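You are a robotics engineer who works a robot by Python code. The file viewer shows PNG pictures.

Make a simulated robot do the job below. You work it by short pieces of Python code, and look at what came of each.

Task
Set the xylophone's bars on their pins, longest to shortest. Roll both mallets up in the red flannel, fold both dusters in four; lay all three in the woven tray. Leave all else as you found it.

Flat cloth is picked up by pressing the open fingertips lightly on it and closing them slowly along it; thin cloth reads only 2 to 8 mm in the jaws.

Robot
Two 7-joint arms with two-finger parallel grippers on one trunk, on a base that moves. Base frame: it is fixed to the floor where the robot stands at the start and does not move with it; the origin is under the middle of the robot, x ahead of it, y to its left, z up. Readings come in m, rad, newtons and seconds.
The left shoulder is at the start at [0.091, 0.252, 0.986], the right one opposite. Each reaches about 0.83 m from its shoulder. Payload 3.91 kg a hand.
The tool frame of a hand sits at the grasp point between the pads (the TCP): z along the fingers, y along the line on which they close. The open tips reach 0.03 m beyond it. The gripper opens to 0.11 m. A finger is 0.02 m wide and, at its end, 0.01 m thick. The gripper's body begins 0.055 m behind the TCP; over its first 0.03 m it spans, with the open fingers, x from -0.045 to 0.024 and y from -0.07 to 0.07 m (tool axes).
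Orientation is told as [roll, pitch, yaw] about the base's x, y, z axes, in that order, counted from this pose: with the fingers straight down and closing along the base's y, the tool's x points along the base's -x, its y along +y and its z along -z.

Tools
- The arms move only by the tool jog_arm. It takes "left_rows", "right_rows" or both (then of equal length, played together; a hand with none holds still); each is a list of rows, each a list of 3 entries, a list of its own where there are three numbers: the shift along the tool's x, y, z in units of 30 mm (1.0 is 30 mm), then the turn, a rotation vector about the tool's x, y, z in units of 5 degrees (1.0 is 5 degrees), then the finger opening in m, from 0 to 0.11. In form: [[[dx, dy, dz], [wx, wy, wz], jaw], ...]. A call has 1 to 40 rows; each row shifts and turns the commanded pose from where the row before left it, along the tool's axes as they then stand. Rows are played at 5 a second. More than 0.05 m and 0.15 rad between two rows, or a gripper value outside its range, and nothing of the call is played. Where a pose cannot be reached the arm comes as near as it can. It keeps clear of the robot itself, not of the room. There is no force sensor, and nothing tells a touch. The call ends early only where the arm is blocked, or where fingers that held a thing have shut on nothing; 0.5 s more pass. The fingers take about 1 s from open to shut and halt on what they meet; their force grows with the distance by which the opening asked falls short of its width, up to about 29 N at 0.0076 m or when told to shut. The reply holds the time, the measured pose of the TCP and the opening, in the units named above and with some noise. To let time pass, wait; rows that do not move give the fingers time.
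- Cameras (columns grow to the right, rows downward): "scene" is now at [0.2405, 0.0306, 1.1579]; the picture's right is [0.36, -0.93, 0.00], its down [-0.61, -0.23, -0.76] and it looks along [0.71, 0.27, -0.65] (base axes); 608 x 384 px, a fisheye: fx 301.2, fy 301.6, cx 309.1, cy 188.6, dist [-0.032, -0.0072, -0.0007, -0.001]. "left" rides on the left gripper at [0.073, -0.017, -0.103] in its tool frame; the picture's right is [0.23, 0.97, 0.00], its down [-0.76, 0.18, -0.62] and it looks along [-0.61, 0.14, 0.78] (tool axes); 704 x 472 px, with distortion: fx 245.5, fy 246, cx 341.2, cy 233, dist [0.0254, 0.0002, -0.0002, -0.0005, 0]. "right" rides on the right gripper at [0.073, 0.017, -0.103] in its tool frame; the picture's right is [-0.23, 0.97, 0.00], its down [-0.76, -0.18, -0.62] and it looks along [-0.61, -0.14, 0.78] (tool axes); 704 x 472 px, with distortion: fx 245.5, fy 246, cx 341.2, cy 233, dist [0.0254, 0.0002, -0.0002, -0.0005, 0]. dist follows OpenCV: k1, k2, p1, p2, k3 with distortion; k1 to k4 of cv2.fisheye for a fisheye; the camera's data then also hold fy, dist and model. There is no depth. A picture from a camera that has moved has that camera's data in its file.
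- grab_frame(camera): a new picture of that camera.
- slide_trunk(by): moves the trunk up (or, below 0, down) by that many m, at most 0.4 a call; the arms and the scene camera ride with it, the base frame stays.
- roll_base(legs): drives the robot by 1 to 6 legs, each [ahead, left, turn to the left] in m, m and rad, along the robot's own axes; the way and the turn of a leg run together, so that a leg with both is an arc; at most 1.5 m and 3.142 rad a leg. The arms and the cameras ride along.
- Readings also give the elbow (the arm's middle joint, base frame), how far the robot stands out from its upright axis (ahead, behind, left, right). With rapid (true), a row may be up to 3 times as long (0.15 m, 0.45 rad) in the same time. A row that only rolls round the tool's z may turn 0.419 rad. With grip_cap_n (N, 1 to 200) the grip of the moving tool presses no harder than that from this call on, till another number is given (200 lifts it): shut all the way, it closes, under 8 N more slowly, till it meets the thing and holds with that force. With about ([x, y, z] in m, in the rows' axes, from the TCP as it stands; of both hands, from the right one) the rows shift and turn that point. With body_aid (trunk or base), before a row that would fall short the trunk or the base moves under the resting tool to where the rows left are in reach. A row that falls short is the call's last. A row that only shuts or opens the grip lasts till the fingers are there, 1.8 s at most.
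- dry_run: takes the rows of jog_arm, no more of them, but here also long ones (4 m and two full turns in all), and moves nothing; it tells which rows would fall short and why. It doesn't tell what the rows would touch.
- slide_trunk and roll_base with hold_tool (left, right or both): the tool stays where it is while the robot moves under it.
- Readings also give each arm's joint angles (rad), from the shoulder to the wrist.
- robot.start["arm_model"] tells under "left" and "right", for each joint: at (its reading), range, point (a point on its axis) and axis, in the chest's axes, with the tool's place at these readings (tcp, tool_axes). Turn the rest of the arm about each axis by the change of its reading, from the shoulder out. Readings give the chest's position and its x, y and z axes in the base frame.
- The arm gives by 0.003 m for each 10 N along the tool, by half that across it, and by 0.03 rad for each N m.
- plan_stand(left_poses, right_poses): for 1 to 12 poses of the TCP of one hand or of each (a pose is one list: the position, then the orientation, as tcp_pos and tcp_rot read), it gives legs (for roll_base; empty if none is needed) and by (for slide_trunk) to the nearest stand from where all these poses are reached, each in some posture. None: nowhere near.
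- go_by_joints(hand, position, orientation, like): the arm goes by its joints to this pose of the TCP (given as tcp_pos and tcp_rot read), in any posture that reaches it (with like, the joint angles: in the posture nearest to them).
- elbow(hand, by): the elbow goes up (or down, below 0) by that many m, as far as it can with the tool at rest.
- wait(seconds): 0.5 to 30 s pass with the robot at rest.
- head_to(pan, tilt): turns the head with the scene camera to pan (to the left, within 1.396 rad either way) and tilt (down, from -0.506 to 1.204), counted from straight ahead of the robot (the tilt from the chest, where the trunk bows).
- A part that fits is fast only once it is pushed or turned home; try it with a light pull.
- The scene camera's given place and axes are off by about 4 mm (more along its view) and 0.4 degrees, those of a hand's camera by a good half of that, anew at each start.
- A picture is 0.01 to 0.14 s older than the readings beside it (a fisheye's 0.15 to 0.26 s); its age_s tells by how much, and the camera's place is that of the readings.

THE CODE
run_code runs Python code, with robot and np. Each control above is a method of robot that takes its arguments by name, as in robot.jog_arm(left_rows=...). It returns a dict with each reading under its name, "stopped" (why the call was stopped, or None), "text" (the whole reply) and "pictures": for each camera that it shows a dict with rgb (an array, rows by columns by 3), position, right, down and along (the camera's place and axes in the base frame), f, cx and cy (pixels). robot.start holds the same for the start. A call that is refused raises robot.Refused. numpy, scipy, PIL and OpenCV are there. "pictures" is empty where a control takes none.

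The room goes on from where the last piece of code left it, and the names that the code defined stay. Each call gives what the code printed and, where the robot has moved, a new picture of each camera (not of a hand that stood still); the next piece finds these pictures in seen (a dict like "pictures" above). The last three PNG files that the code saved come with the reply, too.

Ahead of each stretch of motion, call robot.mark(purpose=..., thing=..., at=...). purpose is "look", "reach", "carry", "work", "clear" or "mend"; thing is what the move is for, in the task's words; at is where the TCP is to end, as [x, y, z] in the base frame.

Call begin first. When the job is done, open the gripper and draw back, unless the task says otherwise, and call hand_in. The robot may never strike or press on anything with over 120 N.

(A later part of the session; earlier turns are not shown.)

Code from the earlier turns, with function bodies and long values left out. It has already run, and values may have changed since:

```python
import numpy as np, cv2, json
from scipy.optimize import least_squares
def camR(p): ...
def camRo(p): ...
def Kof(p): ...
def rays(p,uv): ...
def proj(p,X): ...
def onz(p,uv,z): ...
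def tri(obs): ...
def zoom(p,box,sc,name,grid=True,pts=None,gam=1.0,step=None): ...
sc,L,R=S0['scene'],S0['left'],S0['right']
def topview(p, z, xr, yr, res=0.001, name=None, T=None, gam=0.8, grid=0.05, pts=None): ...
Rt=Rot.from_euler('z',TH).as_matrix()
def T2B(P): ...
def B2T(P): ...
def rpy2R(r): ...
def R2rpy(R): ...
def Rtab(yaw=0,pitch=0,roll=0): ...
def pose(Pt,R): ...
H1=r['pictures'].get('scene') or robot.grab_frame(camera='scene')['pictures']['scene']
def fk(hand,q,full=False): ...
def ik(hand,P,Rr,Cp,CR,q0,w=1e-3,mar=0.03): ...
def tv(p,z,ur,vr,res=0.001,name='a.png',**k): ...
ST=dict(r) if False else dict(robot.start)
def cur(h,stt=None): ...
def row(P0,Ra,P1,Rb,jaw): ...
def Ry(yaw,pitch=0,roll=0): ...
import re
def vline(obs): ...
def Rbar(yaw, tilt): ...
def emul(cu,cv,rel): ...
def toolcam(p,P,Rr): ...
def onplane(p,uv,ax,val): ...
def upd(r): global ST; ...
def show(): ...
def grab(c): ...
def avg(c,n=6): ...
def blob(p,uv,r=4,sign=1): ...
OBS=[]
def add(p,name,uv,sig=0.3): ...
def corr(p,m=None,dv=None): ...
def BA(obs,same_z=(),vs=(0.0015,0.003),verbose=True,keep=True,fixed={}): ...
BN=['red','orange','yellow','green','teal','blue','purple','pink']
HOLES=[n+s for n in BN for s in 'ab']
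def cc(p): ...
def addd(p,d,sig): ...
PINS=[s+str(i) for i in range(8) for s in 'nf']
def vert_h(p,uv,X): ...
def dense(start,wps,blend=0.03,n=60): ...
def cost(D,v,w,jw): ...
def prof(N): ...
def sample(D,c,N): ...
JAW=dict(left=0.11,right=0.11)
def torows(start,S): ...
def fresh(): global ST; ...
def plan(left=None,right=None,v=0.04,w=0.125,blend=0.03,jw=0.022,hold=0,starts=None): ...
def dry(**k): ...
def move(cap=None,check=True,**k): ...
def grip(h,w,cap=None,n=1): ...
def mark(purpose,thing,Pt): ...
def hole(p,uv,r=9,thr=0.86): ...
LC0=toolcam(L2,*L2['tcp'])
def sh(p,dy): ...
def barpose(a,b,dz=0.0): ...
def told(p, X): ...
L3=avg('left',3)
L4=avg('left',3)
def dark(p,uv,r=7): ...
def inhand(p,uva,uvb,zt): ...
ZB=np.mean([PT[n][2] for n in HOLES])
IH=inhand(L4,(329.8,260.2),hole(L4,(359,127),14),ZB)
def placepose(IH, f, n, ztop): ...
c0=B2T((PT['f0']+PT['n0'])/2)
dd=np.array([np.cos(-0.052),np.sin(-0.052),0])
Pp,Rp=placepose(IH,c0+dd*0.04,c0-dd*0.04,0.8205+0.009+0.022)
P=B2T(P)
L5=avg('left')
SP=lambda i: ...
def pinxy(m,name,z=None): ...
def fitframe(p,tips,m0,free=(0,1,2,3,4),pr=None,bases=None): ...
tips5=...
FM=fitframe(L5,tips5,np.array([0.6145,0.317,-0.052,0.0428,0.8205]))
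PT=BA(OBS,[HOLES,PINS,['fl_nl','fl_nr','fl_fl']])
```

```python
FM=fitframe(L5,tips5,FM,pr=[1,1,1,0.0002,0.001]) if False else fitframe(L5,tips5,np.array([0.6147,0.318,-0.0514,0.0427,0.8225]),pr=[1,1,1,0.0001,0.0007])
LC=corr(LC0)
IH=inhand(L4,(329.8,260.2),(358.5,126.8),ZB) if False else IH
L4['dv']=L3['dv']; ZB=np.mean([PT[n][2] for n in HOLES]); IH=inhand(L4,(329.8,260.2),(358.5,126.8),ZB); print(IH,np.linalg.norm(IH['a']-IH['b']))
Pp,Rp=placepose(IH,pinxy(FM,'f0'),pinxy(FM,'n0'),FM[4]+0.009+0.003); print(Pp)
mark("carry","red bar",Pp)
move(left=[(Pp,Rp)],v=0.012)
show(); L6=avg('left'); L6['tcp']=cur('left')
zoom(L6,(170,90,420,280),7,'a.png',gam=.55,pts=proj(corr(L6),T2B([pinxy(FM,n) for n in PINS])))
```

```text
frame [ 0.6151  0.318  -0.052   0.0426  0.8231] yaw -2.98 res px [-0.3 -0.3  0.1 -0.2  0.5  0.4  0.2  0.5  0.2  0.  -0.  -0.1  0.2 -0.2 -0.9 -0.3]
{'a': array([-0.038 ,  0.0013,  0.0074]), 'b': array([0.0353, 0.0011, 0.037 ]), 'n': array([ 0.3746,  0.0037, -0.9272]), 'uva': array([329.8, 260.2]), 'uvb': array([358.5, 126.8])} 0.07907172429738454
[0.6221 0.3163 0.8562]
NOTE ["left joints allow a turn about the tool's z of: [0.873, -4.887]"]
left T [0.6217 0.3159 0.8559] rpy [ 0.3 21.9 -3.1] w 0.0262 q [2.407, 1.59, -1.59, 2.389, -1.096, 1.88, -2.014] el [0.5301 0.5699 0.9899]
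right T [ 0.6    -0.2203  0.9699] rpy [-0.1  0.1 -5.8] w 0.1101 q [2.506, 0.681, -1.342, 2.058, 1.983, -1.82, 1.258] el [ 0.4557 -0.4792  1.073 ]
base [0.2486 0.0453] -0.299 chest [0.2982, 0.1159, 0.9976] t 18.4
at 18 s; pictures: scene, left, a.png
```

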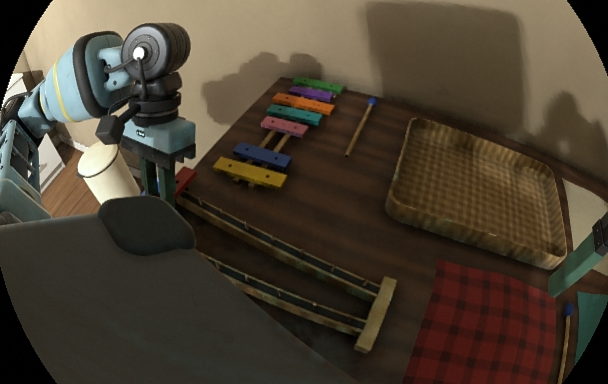

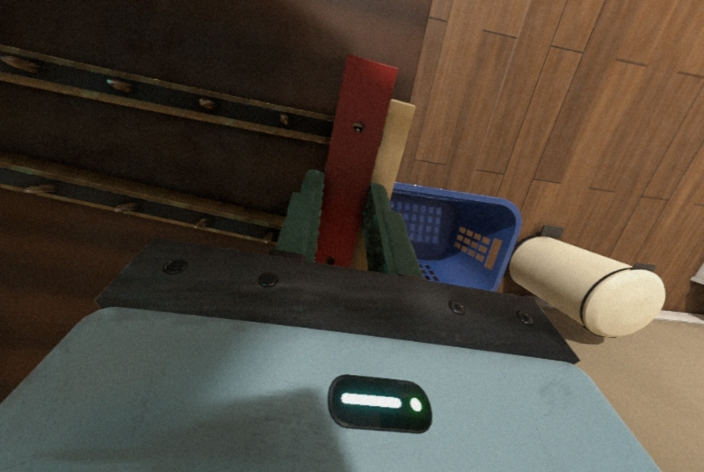

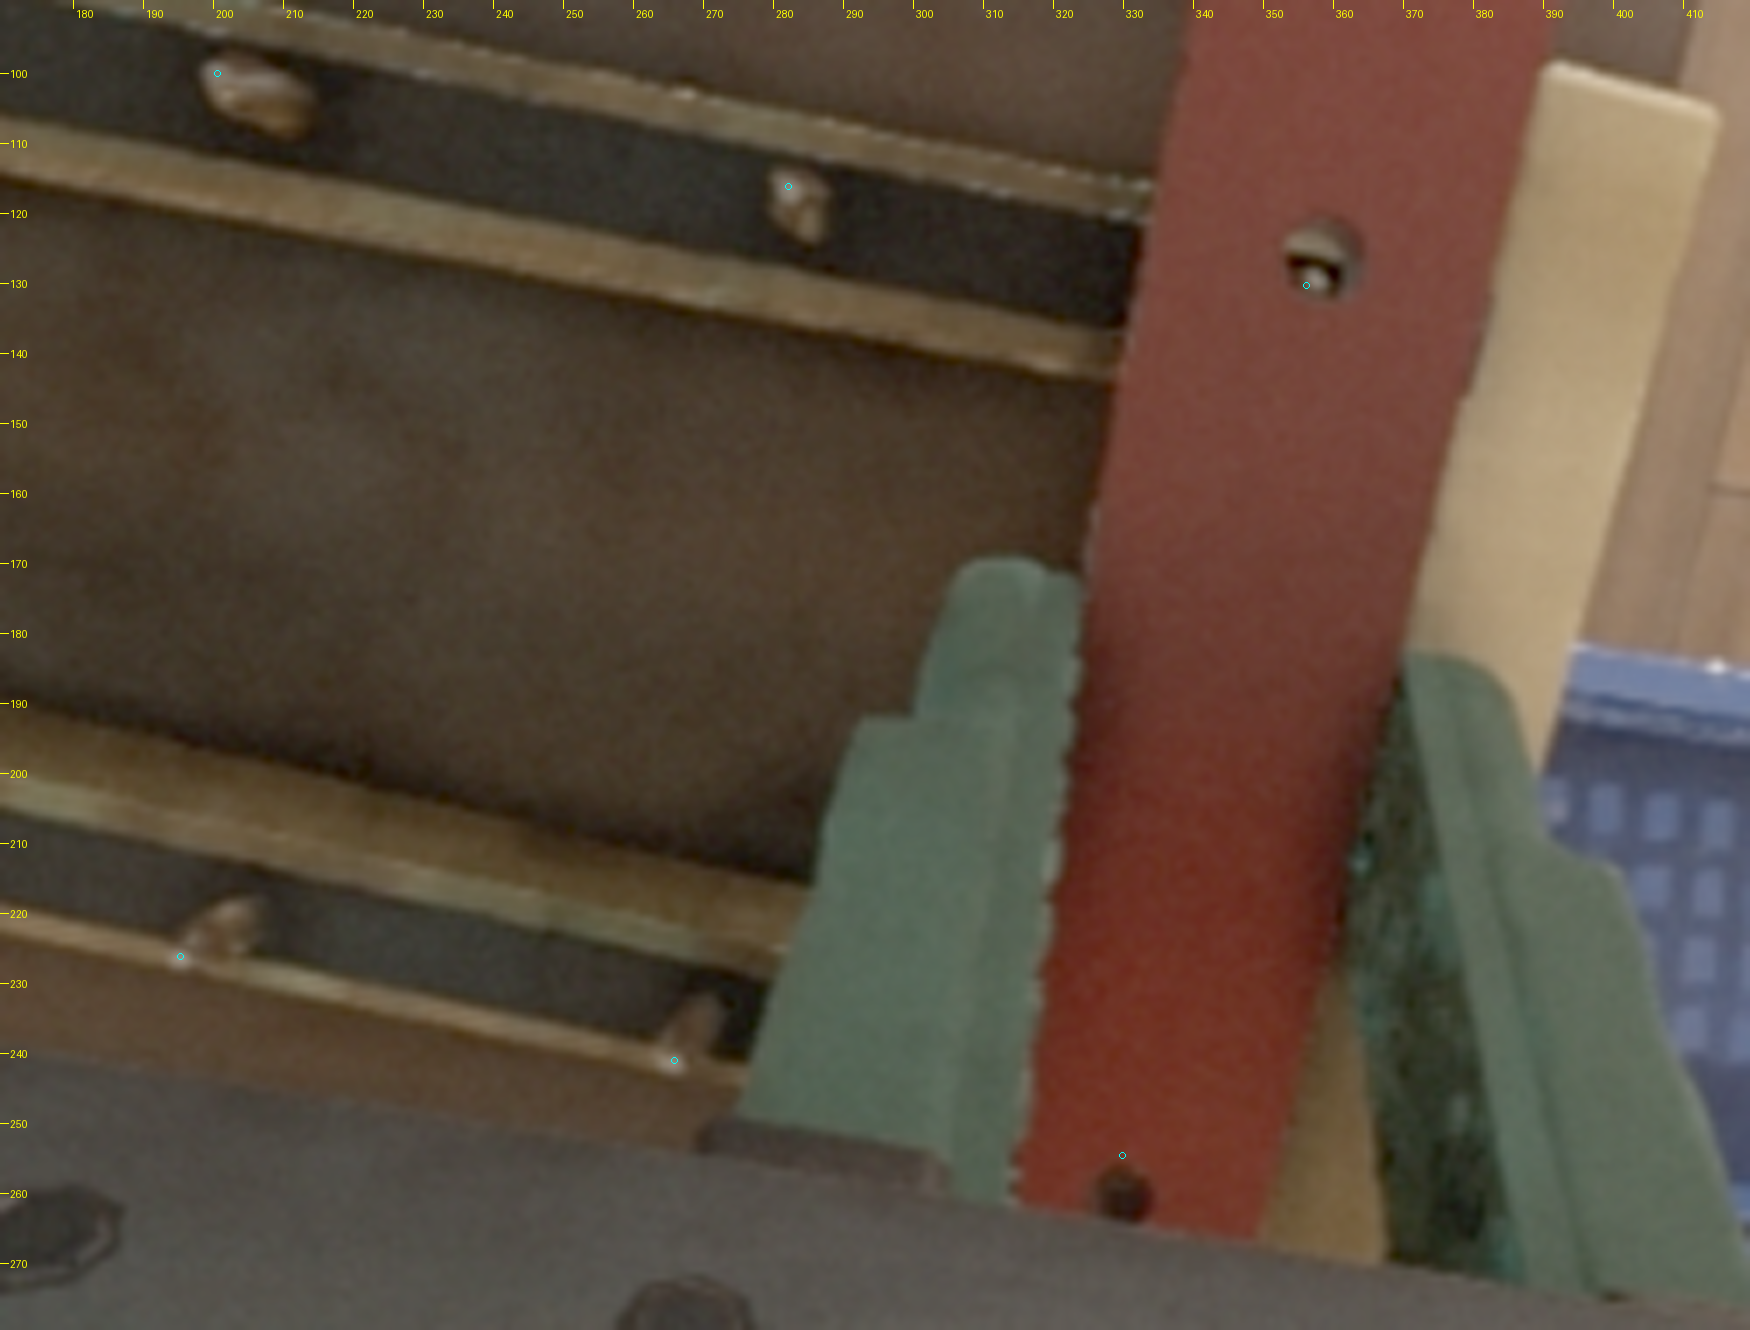

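```python
Pp,Rp=placepose(IH,pinxy(FM,'f0'),pinxy(FM,'n0'),FM[4]-0.003); print(Pp)
mark("carry","red bar",Pp)
move(left=[(Pp,Rp)],v=0.007)
show(); L7=avg('left',4); L7['tcp']=cur('left')
zoom(L7,(170,40,440,280),5,'a.png',gam=.55,pts=proj(corr(L7),T2B([pinxy(FM,n) for n in PINS])))
```

```text
[0.6221 0.3163 0.8412]
NOTE ["left joints allow a turn about the tool's z of: [0.873, -4.887]"]
left T [0.6225 0.3161 0.8414] rpy [ 0.2 21.9 -3. ] w 0.0262 q [2.372, 1.595, -1.611, 2.393, -1.141, 1.845, -2.032] el [0.5282 0.5705 0.988 ]
right T [ 0.6    -0.2203  0.9699] rpy [-0.1  0.1 -5.8] w 0.1101 q [2.506, 0.681, -1.342, 2.058, 1.983, -1.82, 1.258] el [ 0.4557 -0.4792  1.073 ]
base [0.2486 0.0453] -0.299 chest [0.2982, 0.1159, 0.9976] t 19.7
at 20 s; pictures: scene, left, a.png
```

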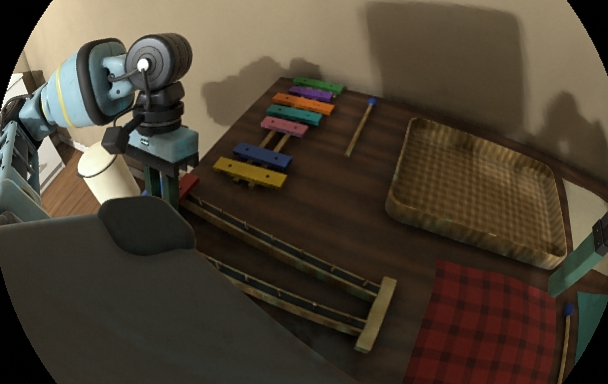

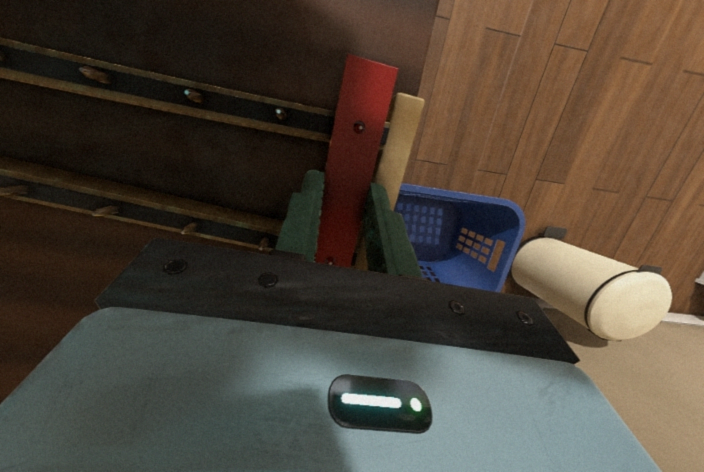

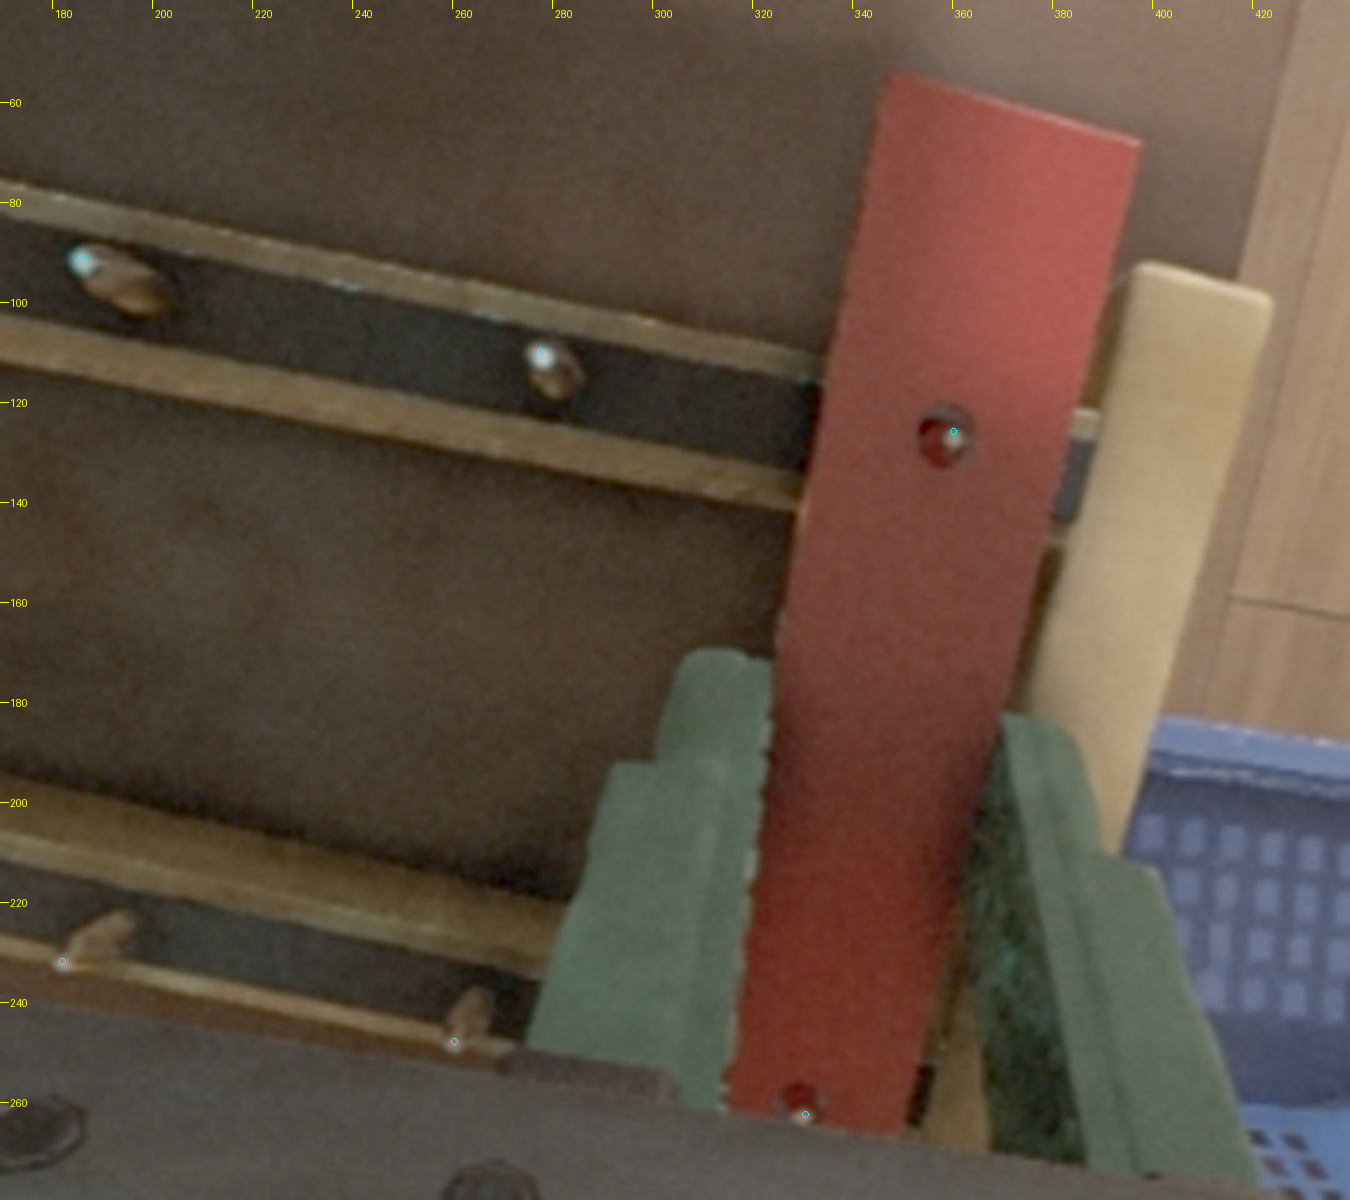

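```python
_upd=upd
def shot(h='left',n=4):
    p=avg(h,n); p['tcp']=cur(h); return p
def tcpT(h='left'): P,Rr=cur(h); return B2T(P),Rr
def quiet_move(**k): return move(**k)
import builtins
def move(cap=None,check=True,**k):
    rows=plan(**k); n=len(next(iter(rows.values())))
    for i in range(0,n,40):
        part={a:b[i:i+40] for a,b in rows.items()}
        if check:
            t=robot.dry_run(**part)['text']
            if 'every row is in reach' not in t: print('DRY:',t); raise RuntimeError('not in reach')
        if cap is not None: part['grip_cap_n']=cap
        r=upd(robot.jog_arm(**part))
        for a,b in part.items():
            if a.endswith('_rows'): JAW[a[:-5]]=b[-1][2]
        ex=[l for l in r['text'].split('\n') if not re.match(r'(time|left_|right_|trunk|robot x|stands|chest|head|left joints allow|right joints allow)',l)]
        if ex: print('NOTE',ex)
        if r.get('stopped'): break
    return r
def to_next(prev,name,hov=0.022):
    P,Rr=tcpT(); mark("clear",prev+" bar",P+[0,0,0.03])
    grip('left',0.033); pr=shot(n=3)
    Pg,Rg=barpose(B2T(PT[name+'a']),B2T(PT[name+'b']))
    mark("reach",name+" bar",Pg+[0,0,hov])
    move(left=[(P+[0,0,0.04],Rr),(Pg+[0,0,0.055],Rg),(Pg+[0,0,hov],Rg)],blend=[0.02,0.025])
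    p=shot(); return pr,p
def see_bar(p,name,r=13):
    q=corr(p); hs=[hole(p,proj(q,PT[name+s])[0],r) for s in 'ab']; print('holes',hs,'pred',proj(q,[PT[name+'a'],PT[name+'b']]).round(1).tolist())
    z=ZB
    for _ in range(3):
        X=onz(q,hs,z); d=np.linalg.norm(X[0]-X[1]); zfit=q['position'][2]-(q['position'][2]-z)*SP(BN.index(name))/d; z=(zfit+ZB)/2
    X=B2T(onz(q,hs,z)); print('z fit',round(zfit,4),X); return X
pr,ph=to_next('red','orange')
show()
zoom(pr,(170,40,440,280),4,'a.png',gam=.55)
zoom(ph,(170,20,480,290),4,'b.png',gam=.6,pts=proj(corr(ph),[PT[n] for n in HOLES]))
X=see_bar(ph,'orange')
```

```text
width 0.033
left T [0.9689 0.2539 0.8407] rpy [-0.1 22.1 88.2] w 0.033 q [2.318, 0.977, -1.656, 1.173, -1.169, 1.429, -1.129] el [0.6859 0.4441 1.0061]
right T [ 0.5999 -0.2203  0.9699] rpy [-0.1  0.1 -5.8] w 0.1101 q [2.505, 0.681, -1.34, 2.058, 1.983, -1.82, 1.258] el [ 0.4561 -0.4779  1.0731]
base [0.2486 0.0453] -0.299 chest [0.2982, 0.116, 0.9973] t 24.1
holes [array([326.3951, 242.8822]), array([349.3091, 131.535 ])] pred [[329.2, 243.2], [352.9, 131.9]]
z fit 0.7966 [[0.9706 0.2828 0.7972]
 [0.9684 0.2079 0.7972]]
at 24 s; pictures: scene, left, a.png, b.png
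```

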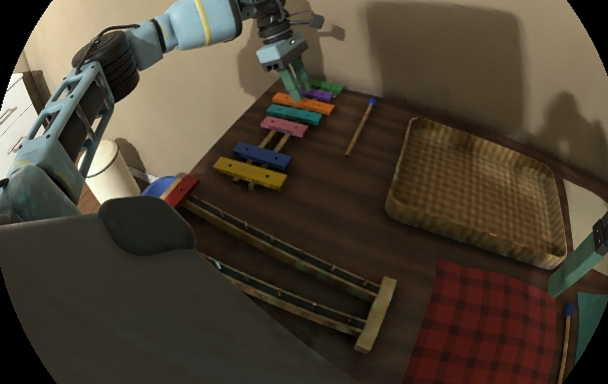

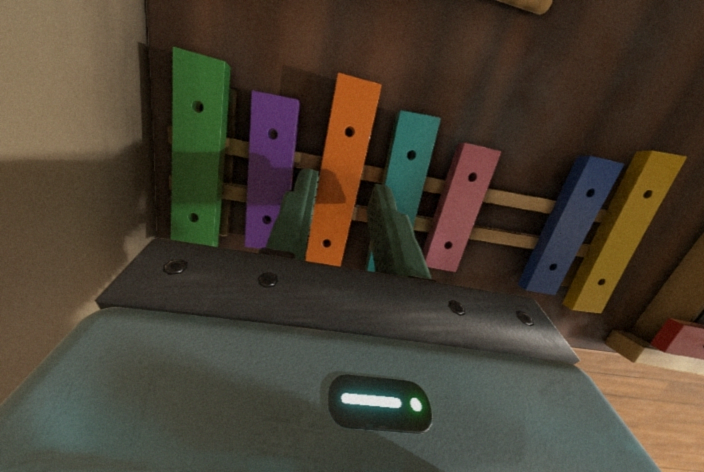

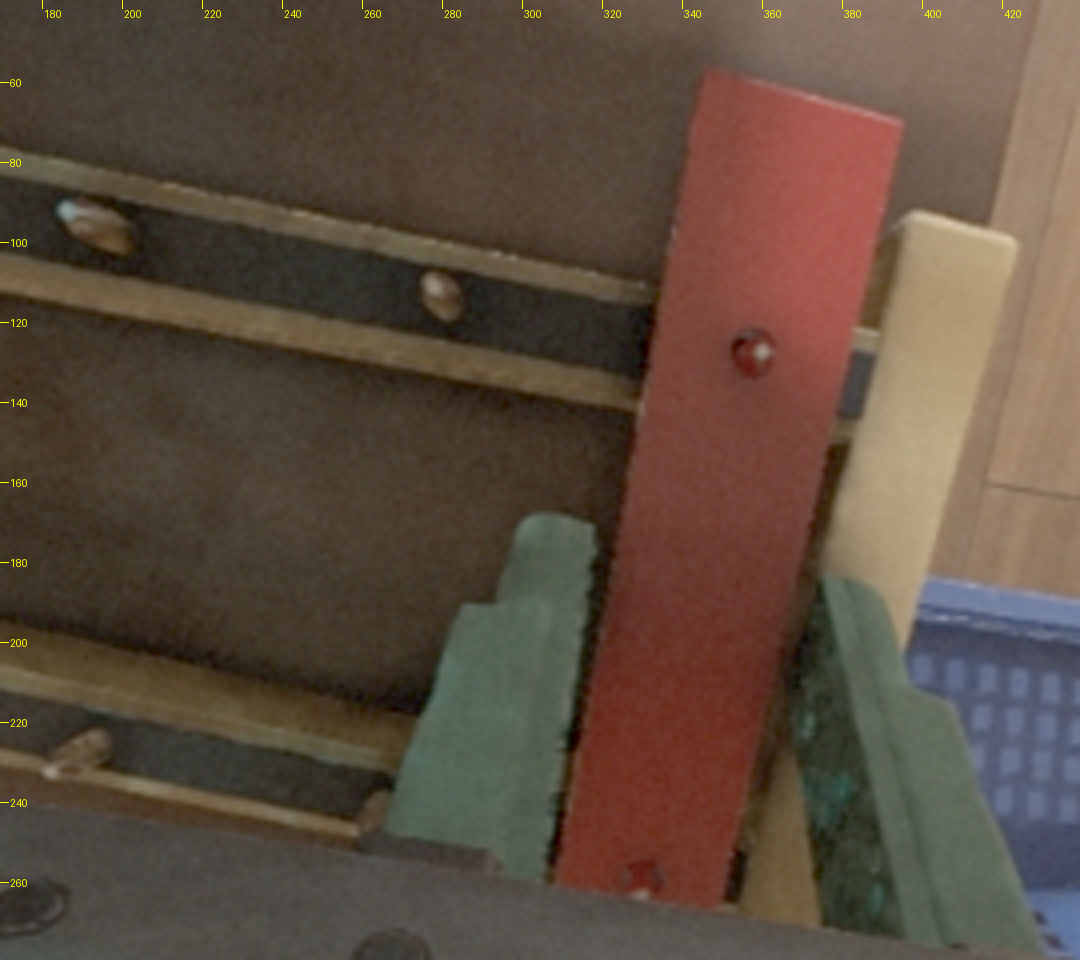

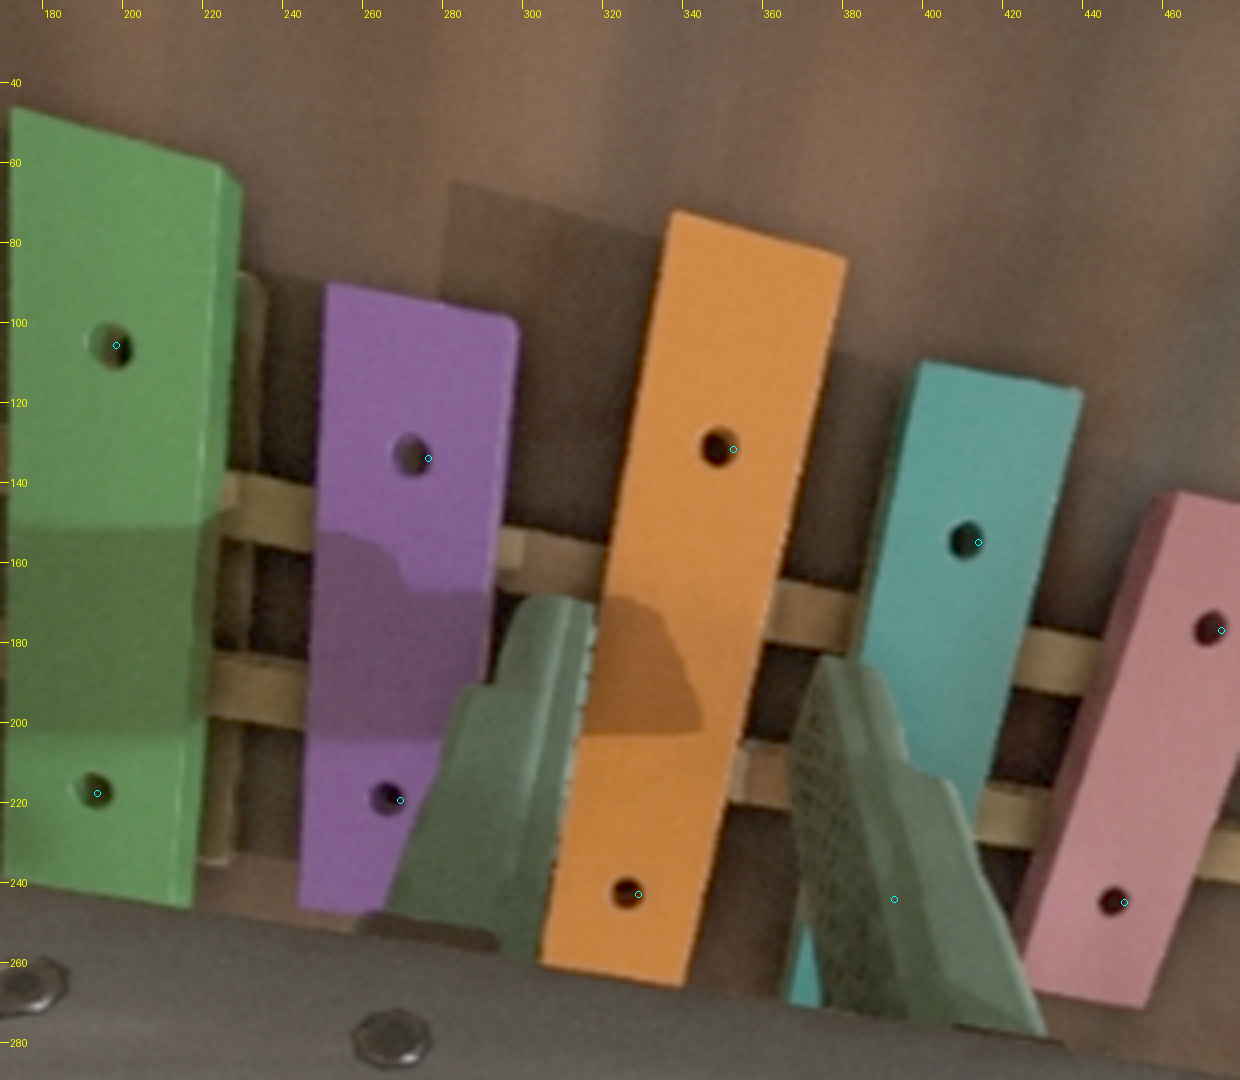

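```python
def pick(name,X):
    Pg,Rg=barpose(X[0],X[1]); P,Rr=tcpT()
    mark("reach",name+" bar",Pg)
    move(left=[(Pg+[0,0,0.013],Rg),(Pg,Rg)],v=0.014,blend=0.004)
    grip('left',0.0,cap=20)
    return held(name,X)
def held(name,X):
    p=shot(); q=corr(p); uv=proj(q,T2B(X)); hs=[hole(p,u,14) for u in uv]
    if hs[0] is None: hs[0]=blob(p,uv[0],6); print('far hole by blob')
    z=X[0][2]; Y=onz(q,hs,z); P,Rr=p['tcp']
    IH=dict(a=Rr.T@(Y[0]-P),b=Rr.T@(Y[1]-P),n=Rr.T@np.array([0,0,1.]),uva=hs[0],uvb=hs[1]); print(IH,'spacing',np.linalg.norm(Y[0]-Y[1]).round(4),round(SP(BN.index(name)),4))
    return IH,p
def carry(name,IH,hov=0.006):
    i=BN.index(name); Pp,Rp=placepose(IH,pinxy(FM,'f%d'%i),pinxy(FM,'n%d'%i),FM[4]+0.009+hov); P,Rr=tcpT()
    mark("carry",name+" bar",Pp)
    move(left=[(P+[0,0,0.055],Rr),(Pp+[0,0,0.028],Rp),(Pp,Rp)],blend=[0.03,0.022])
    p=shot(n=6); uv=proj(corr(p),T2B([pinxy(FM,n) for n in PINS])); print({n:u.round(1).tolist() for n,u in zip(PINS,uv) if 0<u[0]<704})
    print('holes now',hole(p,IH['uva'],14),hole(p,IH['uvb'],14))
    zoom(p,(170,70,500,285),5.5,'a.png',gam=.55,pts=uv,step=10); return p
Lw=ph
IH,pg=pick('orange',X)
pp=carry('orange',IH); show()
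zoom(pg,(200,40,480,300),3,'b.png',gam=.6,pts=[IH['uva'],IH['uvb']])
zoom(Lw,(90,0,260,260),5,'c.png',gam=.6,step=10)
```

```text
width 0.0262
{'a': array([-0.0352,  0.0017,  0.0087]), 'b': array([0.0342, 0.0014, 0.0369]), 'n': array([ 0.3765, -0.0019, -0.9264]), 'uva': array([331.0591, 255.9144]), 'uvb': array([357.9913, 129.494 ])} spacing 0.0748 0.0752
{'n0': [422.8, 146.3], 'f0': [389.5, 261.0], 'n1': [356.8, 133.9], 'f1': [332.1, 248.3], 'n2': [285.7, 120.2], 'f2': [269.7, 234.6], 'n3': [207.6, 104.6], 'f3': [201.2, 219.5], 'n4': [120.3, 86.6], 'f4': [124.4, 202.8], 'n5': [20.3, 65.3], 'f5': [36.8, 183.7]}
holes now [330.7318 255.9358] [357.6944 129.3832]
left T [0.6207 0.2719 0.8609] rpy [ 0.3 22.3 -2.9] w 0.0262 q [2.353, 1.443, -1.532, 2.402, -1.047, 1.81, -1.859] el [0.573  0.5491 0.999 ]
right T [ 0.5999 -0.2203  0.9698] rpy [-0.1  0.1 -5.8] w 0.1101 q [2.501, 0.681, -1.342, 2.059, 1.979, -1.819, 1.258] el [ 0.4559 -0.4791  1.0741]
base [0.2486 0.0453] -0.299 chest [0.2982, 0.116, 0.9988] t 29.7
at 30 s; pictures: scene, left, a.png, b.png, c.png
```

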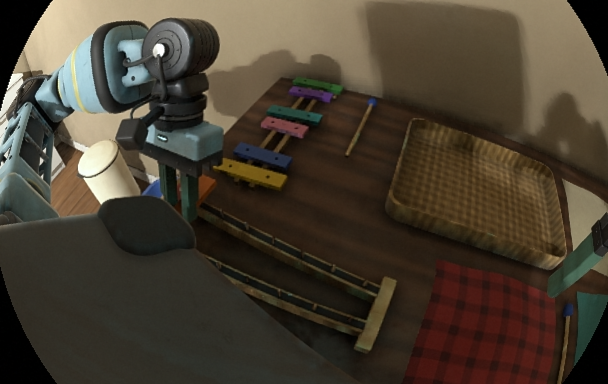

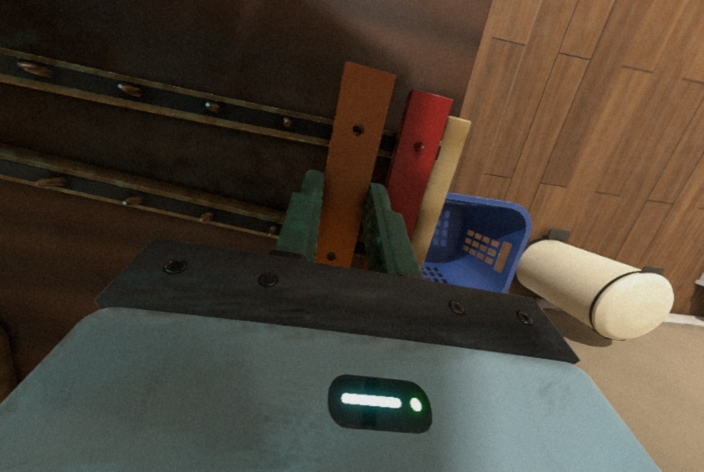

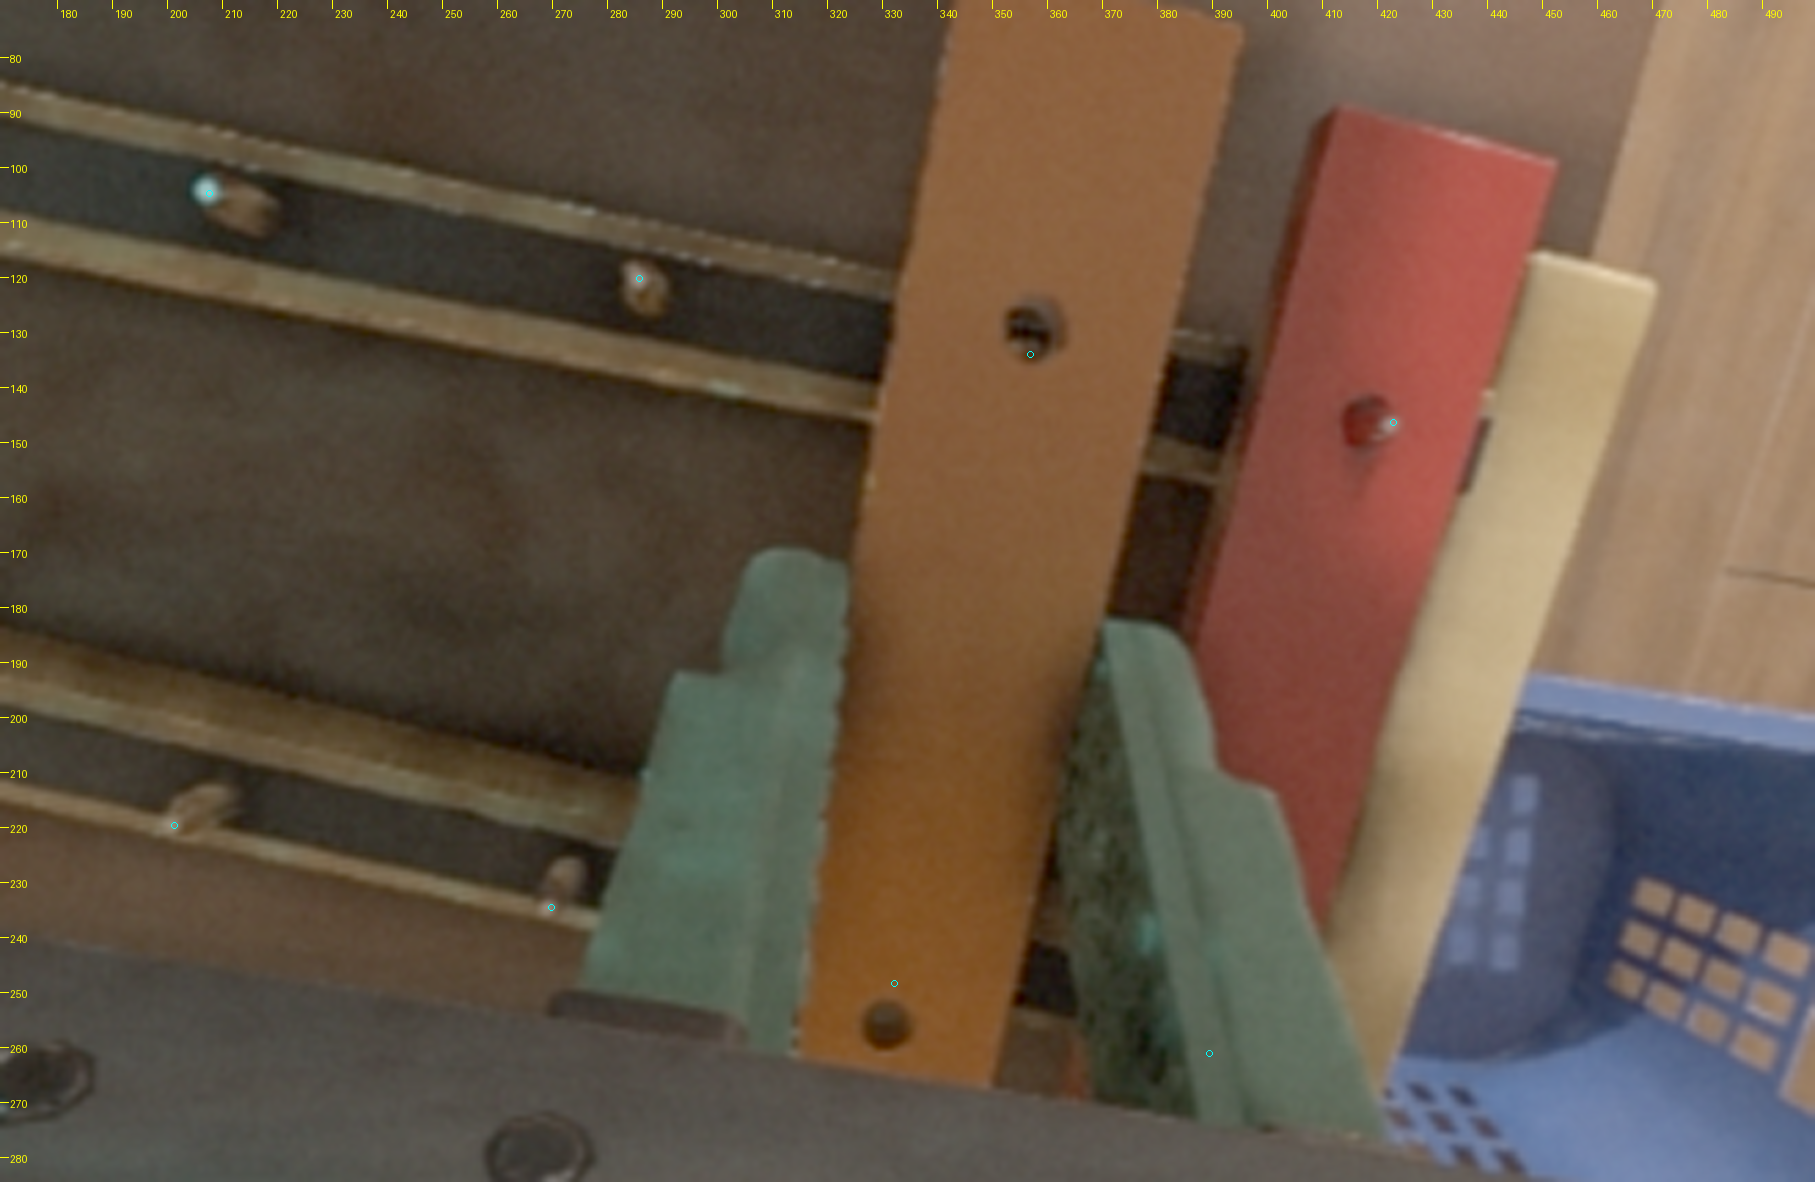

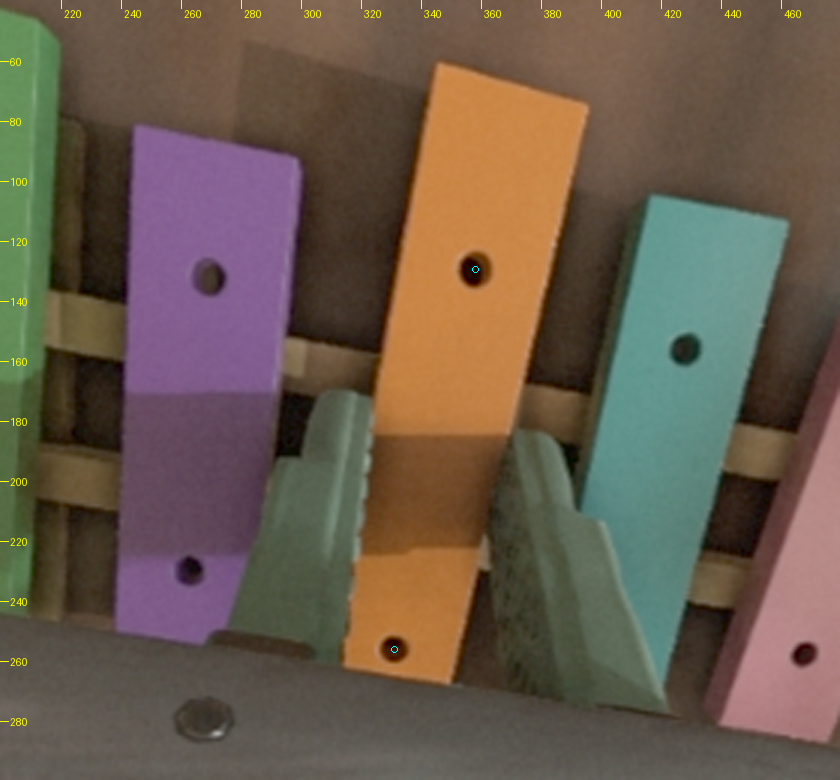

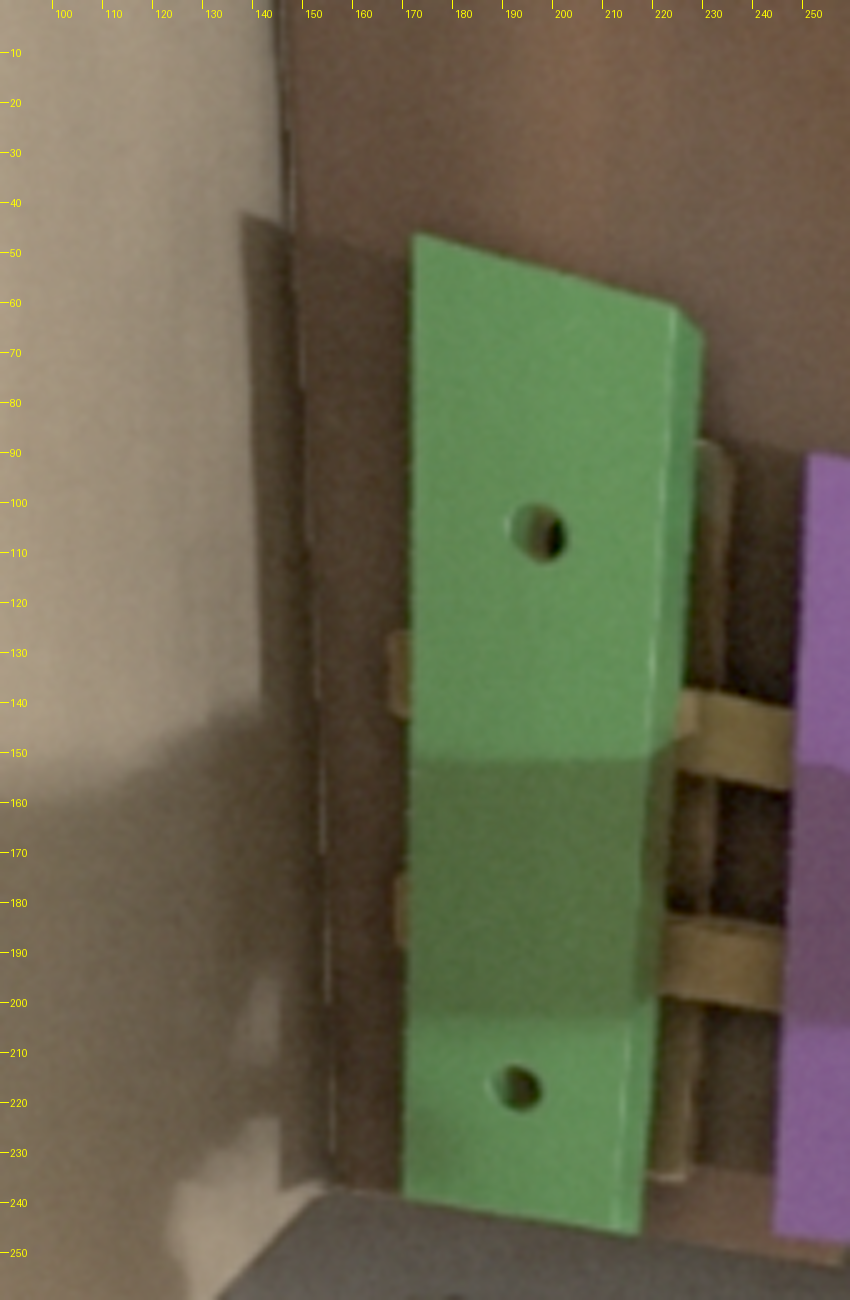

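```python
def place(name,IH,dz=-0.0042):
    i=BN.index(name); Pp,Rp=placepose(IH,pinxy(FM,'f%d'%i),pinxy(FM,'n%d'%i),FM[4]+dz); print('target',Pp,'from',tcpT()[0])
    mark("carry",name+" bar",Pp)
    move(left=[(Pp+[0,0,0.016],Rp),(Pp,Rp)],v=0.007,blend=0.002)
    p=shot(); print('at',tcpT()[0],ST['left_gripper_width'])
    zoom(p,(250,40,460,280),5,'a.png',gam=.55,pts=proj(corr(p),T2B([pinxy(FM,n) for n in PINS])),step=10); return p
p=place('orange',IH)
zoom(pg,(60,0,230,260),5,'c.png',gam=.6,step=10)
```

```text
target [0.6209 0.2734 0.8402] from [0.6207 0.2719 0.8609]
at [0.6211 0.2732 0.84  ] 0.0262
at 31 s; pictures: scene, left, a.png, c.png
```

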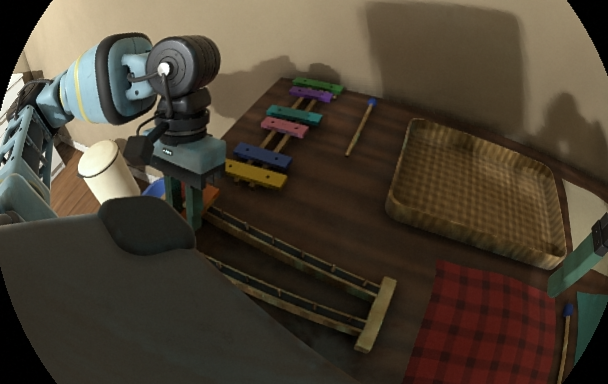

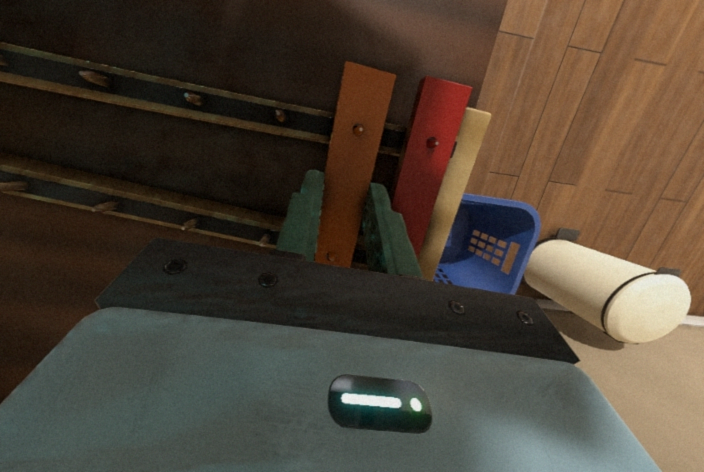

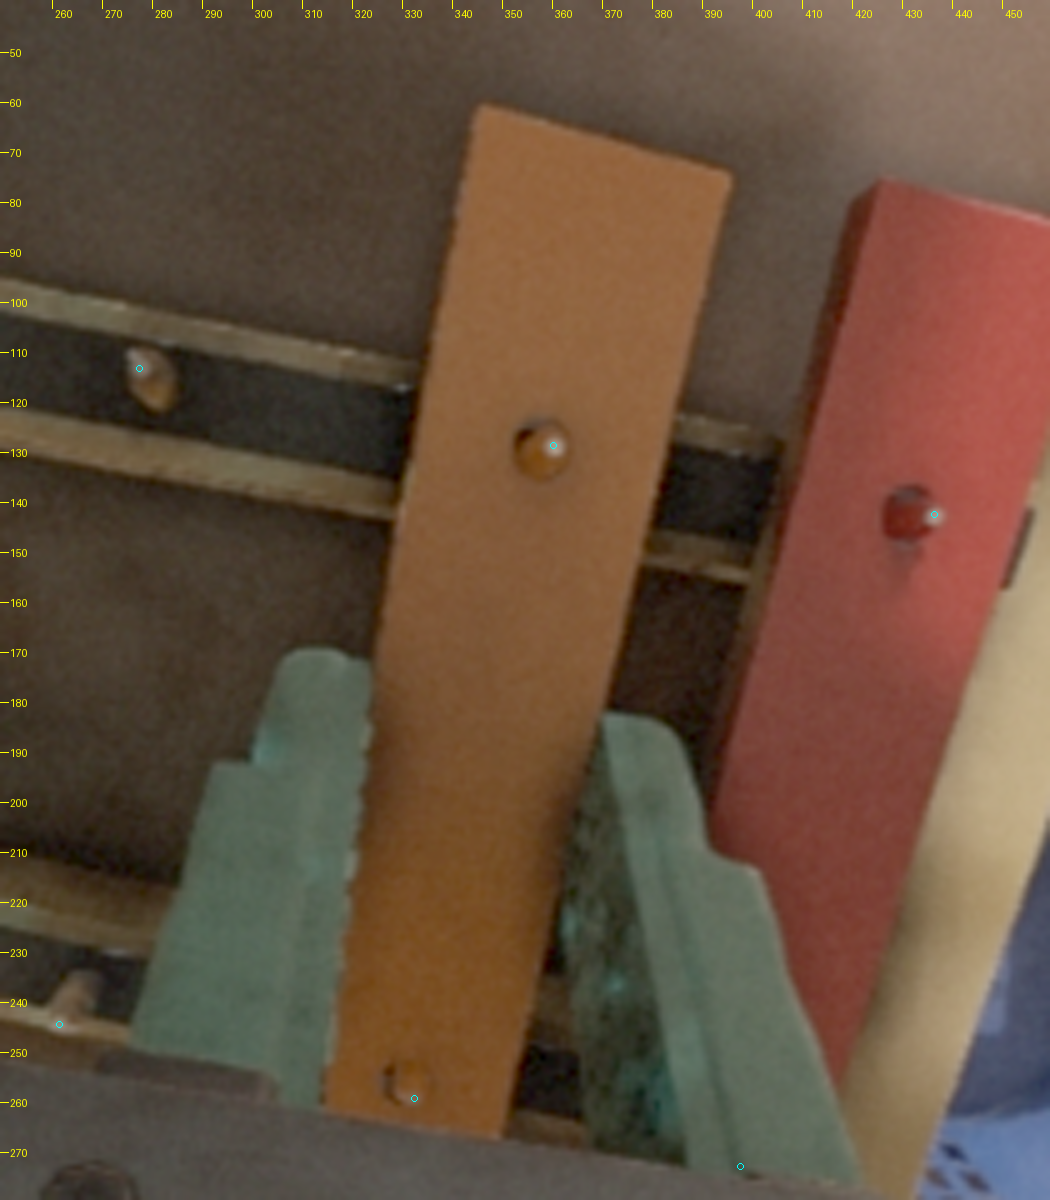

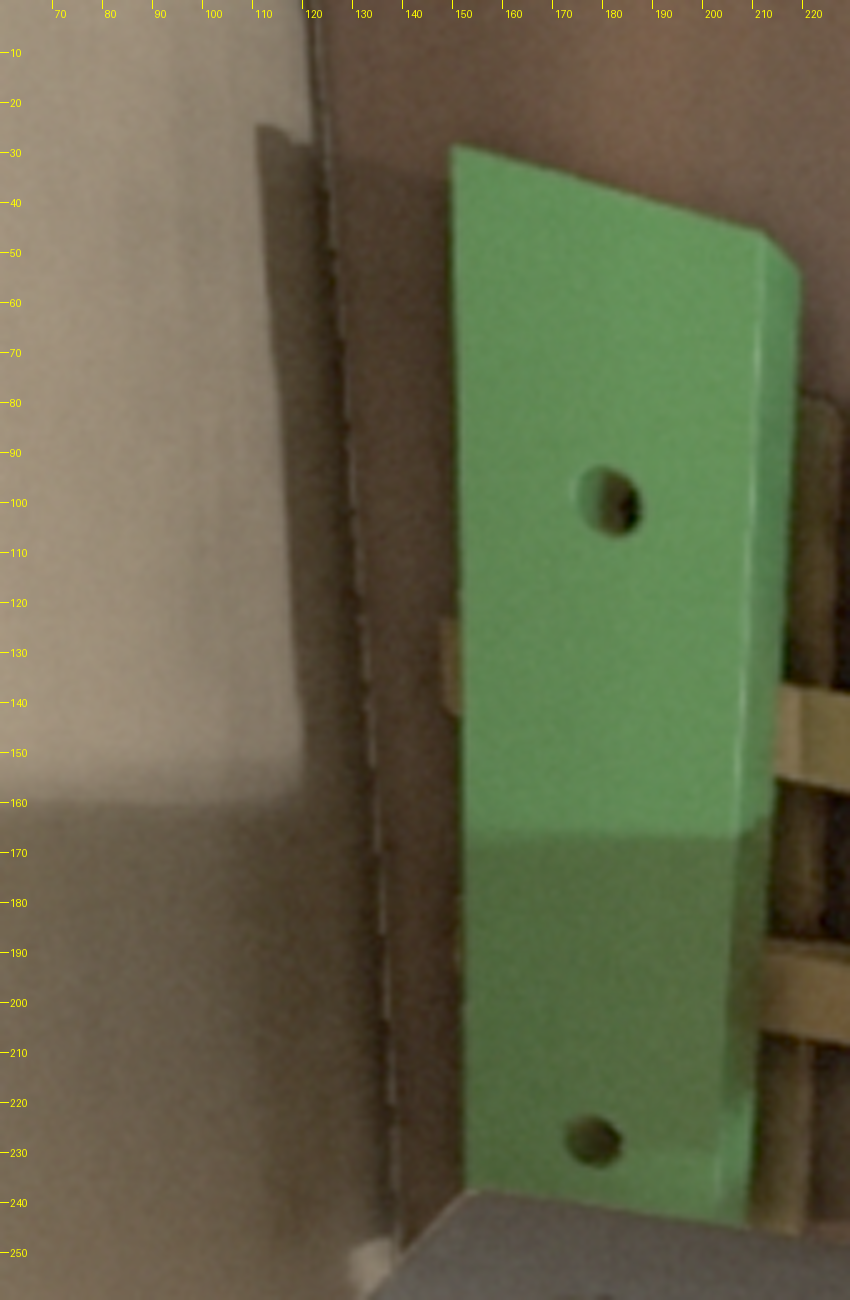

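```python
Lw2=pg
X_,e=tri([(corr(Lw),(137.7,42.2)),(corr(Lw2),(110.8,24.4))]); print('wall shadow',B2T(X_),e)
X_,e=tri([(corr(Lw),(172.2,46.2)),(corr(Lw2),(149.8,28.4))]); print('green corner',B2T(X_),e)
print('table edge',B2T(onz(corr(Lw),[(149.5,70),(155,195)],0.7775)),B2T(onz(corr(Lw2),[(129,80),(136,190)],0.7775)))
print('green',B2T(onz(corr(Lw2),[(181.3,100),(178,227.5)],ZB)),'purple',B2T(onz(corr(Lw2),[(269.3,132),(263,229.7)],ZB)))
pr,ph=to_next('orange','yellow')
zoom(pr,(250,40,460,280),3,'b.png',gam=.55)
X=see_bar(ph,'yellow')
assert np.abs(X[:,:2]-B2T([PT['yellowa'],PT['yellowb']])[:,:2]).max()<0.004
IH,pg=pick('yellow',X)
pp=carry('yellow',IH); show()
```

```text
wall shadow [1.097  0.1837 0.7805] [array([-0. ,  0.1]), array([ 0. , -0.1])]
green corner [1.0724 0.1844 0.7928] [array([-0.1,  0.2]), array([ 0.1, -0.2])]
table edge [[1.0933 0.1959 0.7775]
 [1.093  0.2727 0.7775]] [[1.0927 0.2061 0.7775]
 [1.0927 0.2654 0.7775]]
green [[1.0571 0.2121 0.7978]
 [1.0591 0.2781 0.7978]] purple [[1.0144 0.2183 0.7978]
 [1.013  0.2721 0.7978]]
width 0.033
holes [array([331.7276, 241.372 ]), array([354.0959, 135.366 ])] pred [[330.4, 240.3], [352.6, 134.2]]
z fit 0.7988 [[0.7433 0.2816 0.7983]
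 [0.745  0.2104 0.7983]]
width 0.0262
{'a': array([-0.0342,  0.0012,  0.0089]), 'b': array([0.032 , 0.0015, 0.0356]), 'n': array([ 0.3746,  0.0019, -0.9272]), 'uva': array([330.7619, 254.2328]), 'uvb': array([357.1677, 133.9921])} spacing 0.0713 0.071
{'n0': [482.8, 161.2], 'f0': [442.7, 271.4], 'n1': [420.1, 150.2], 'f1': [388.6, 259.5], 'n2': [353.5, 138.1], 'f2': [330.5, 246.8], 'n3': [281.8, 124.7], 'f3': [267.5, 233.0], 'n4': [203.0, 109.5], 'f4': [198.1, 217.9], 'n5': [115.0, 92.0], 'f5': [120.5, 201.1], 'n6': [14.3, 71.3], 'f6': [31.7, 181.9]}
holes now [330.9879 254.1822] [357.3523 133.8877]
left T [0.6172 0.2309 0.8597] rpy [ 0.2 21.8 -3.1] w 0.0262 q [2.206, 1.3, -1.381, 2.412, -1.049, 1.766, -1.714] el [0.6131 0.5232 0.9931]
right T [ 0.5998 -0.2202  0.9701] rpy [-0.1  0.1 -5.8] w 0.1101 q [2.501, 0.681, -1.342, 2.059, 1.979, -1.819, 1.258] el [ 0.4559 -0.4791  1.0741]
base [0.2486 0.0453] -0.299 chest [0.298, 0.116, 0.9992] t 41.4
at 41 s; pictures: scene, left, b.png, a.png
```

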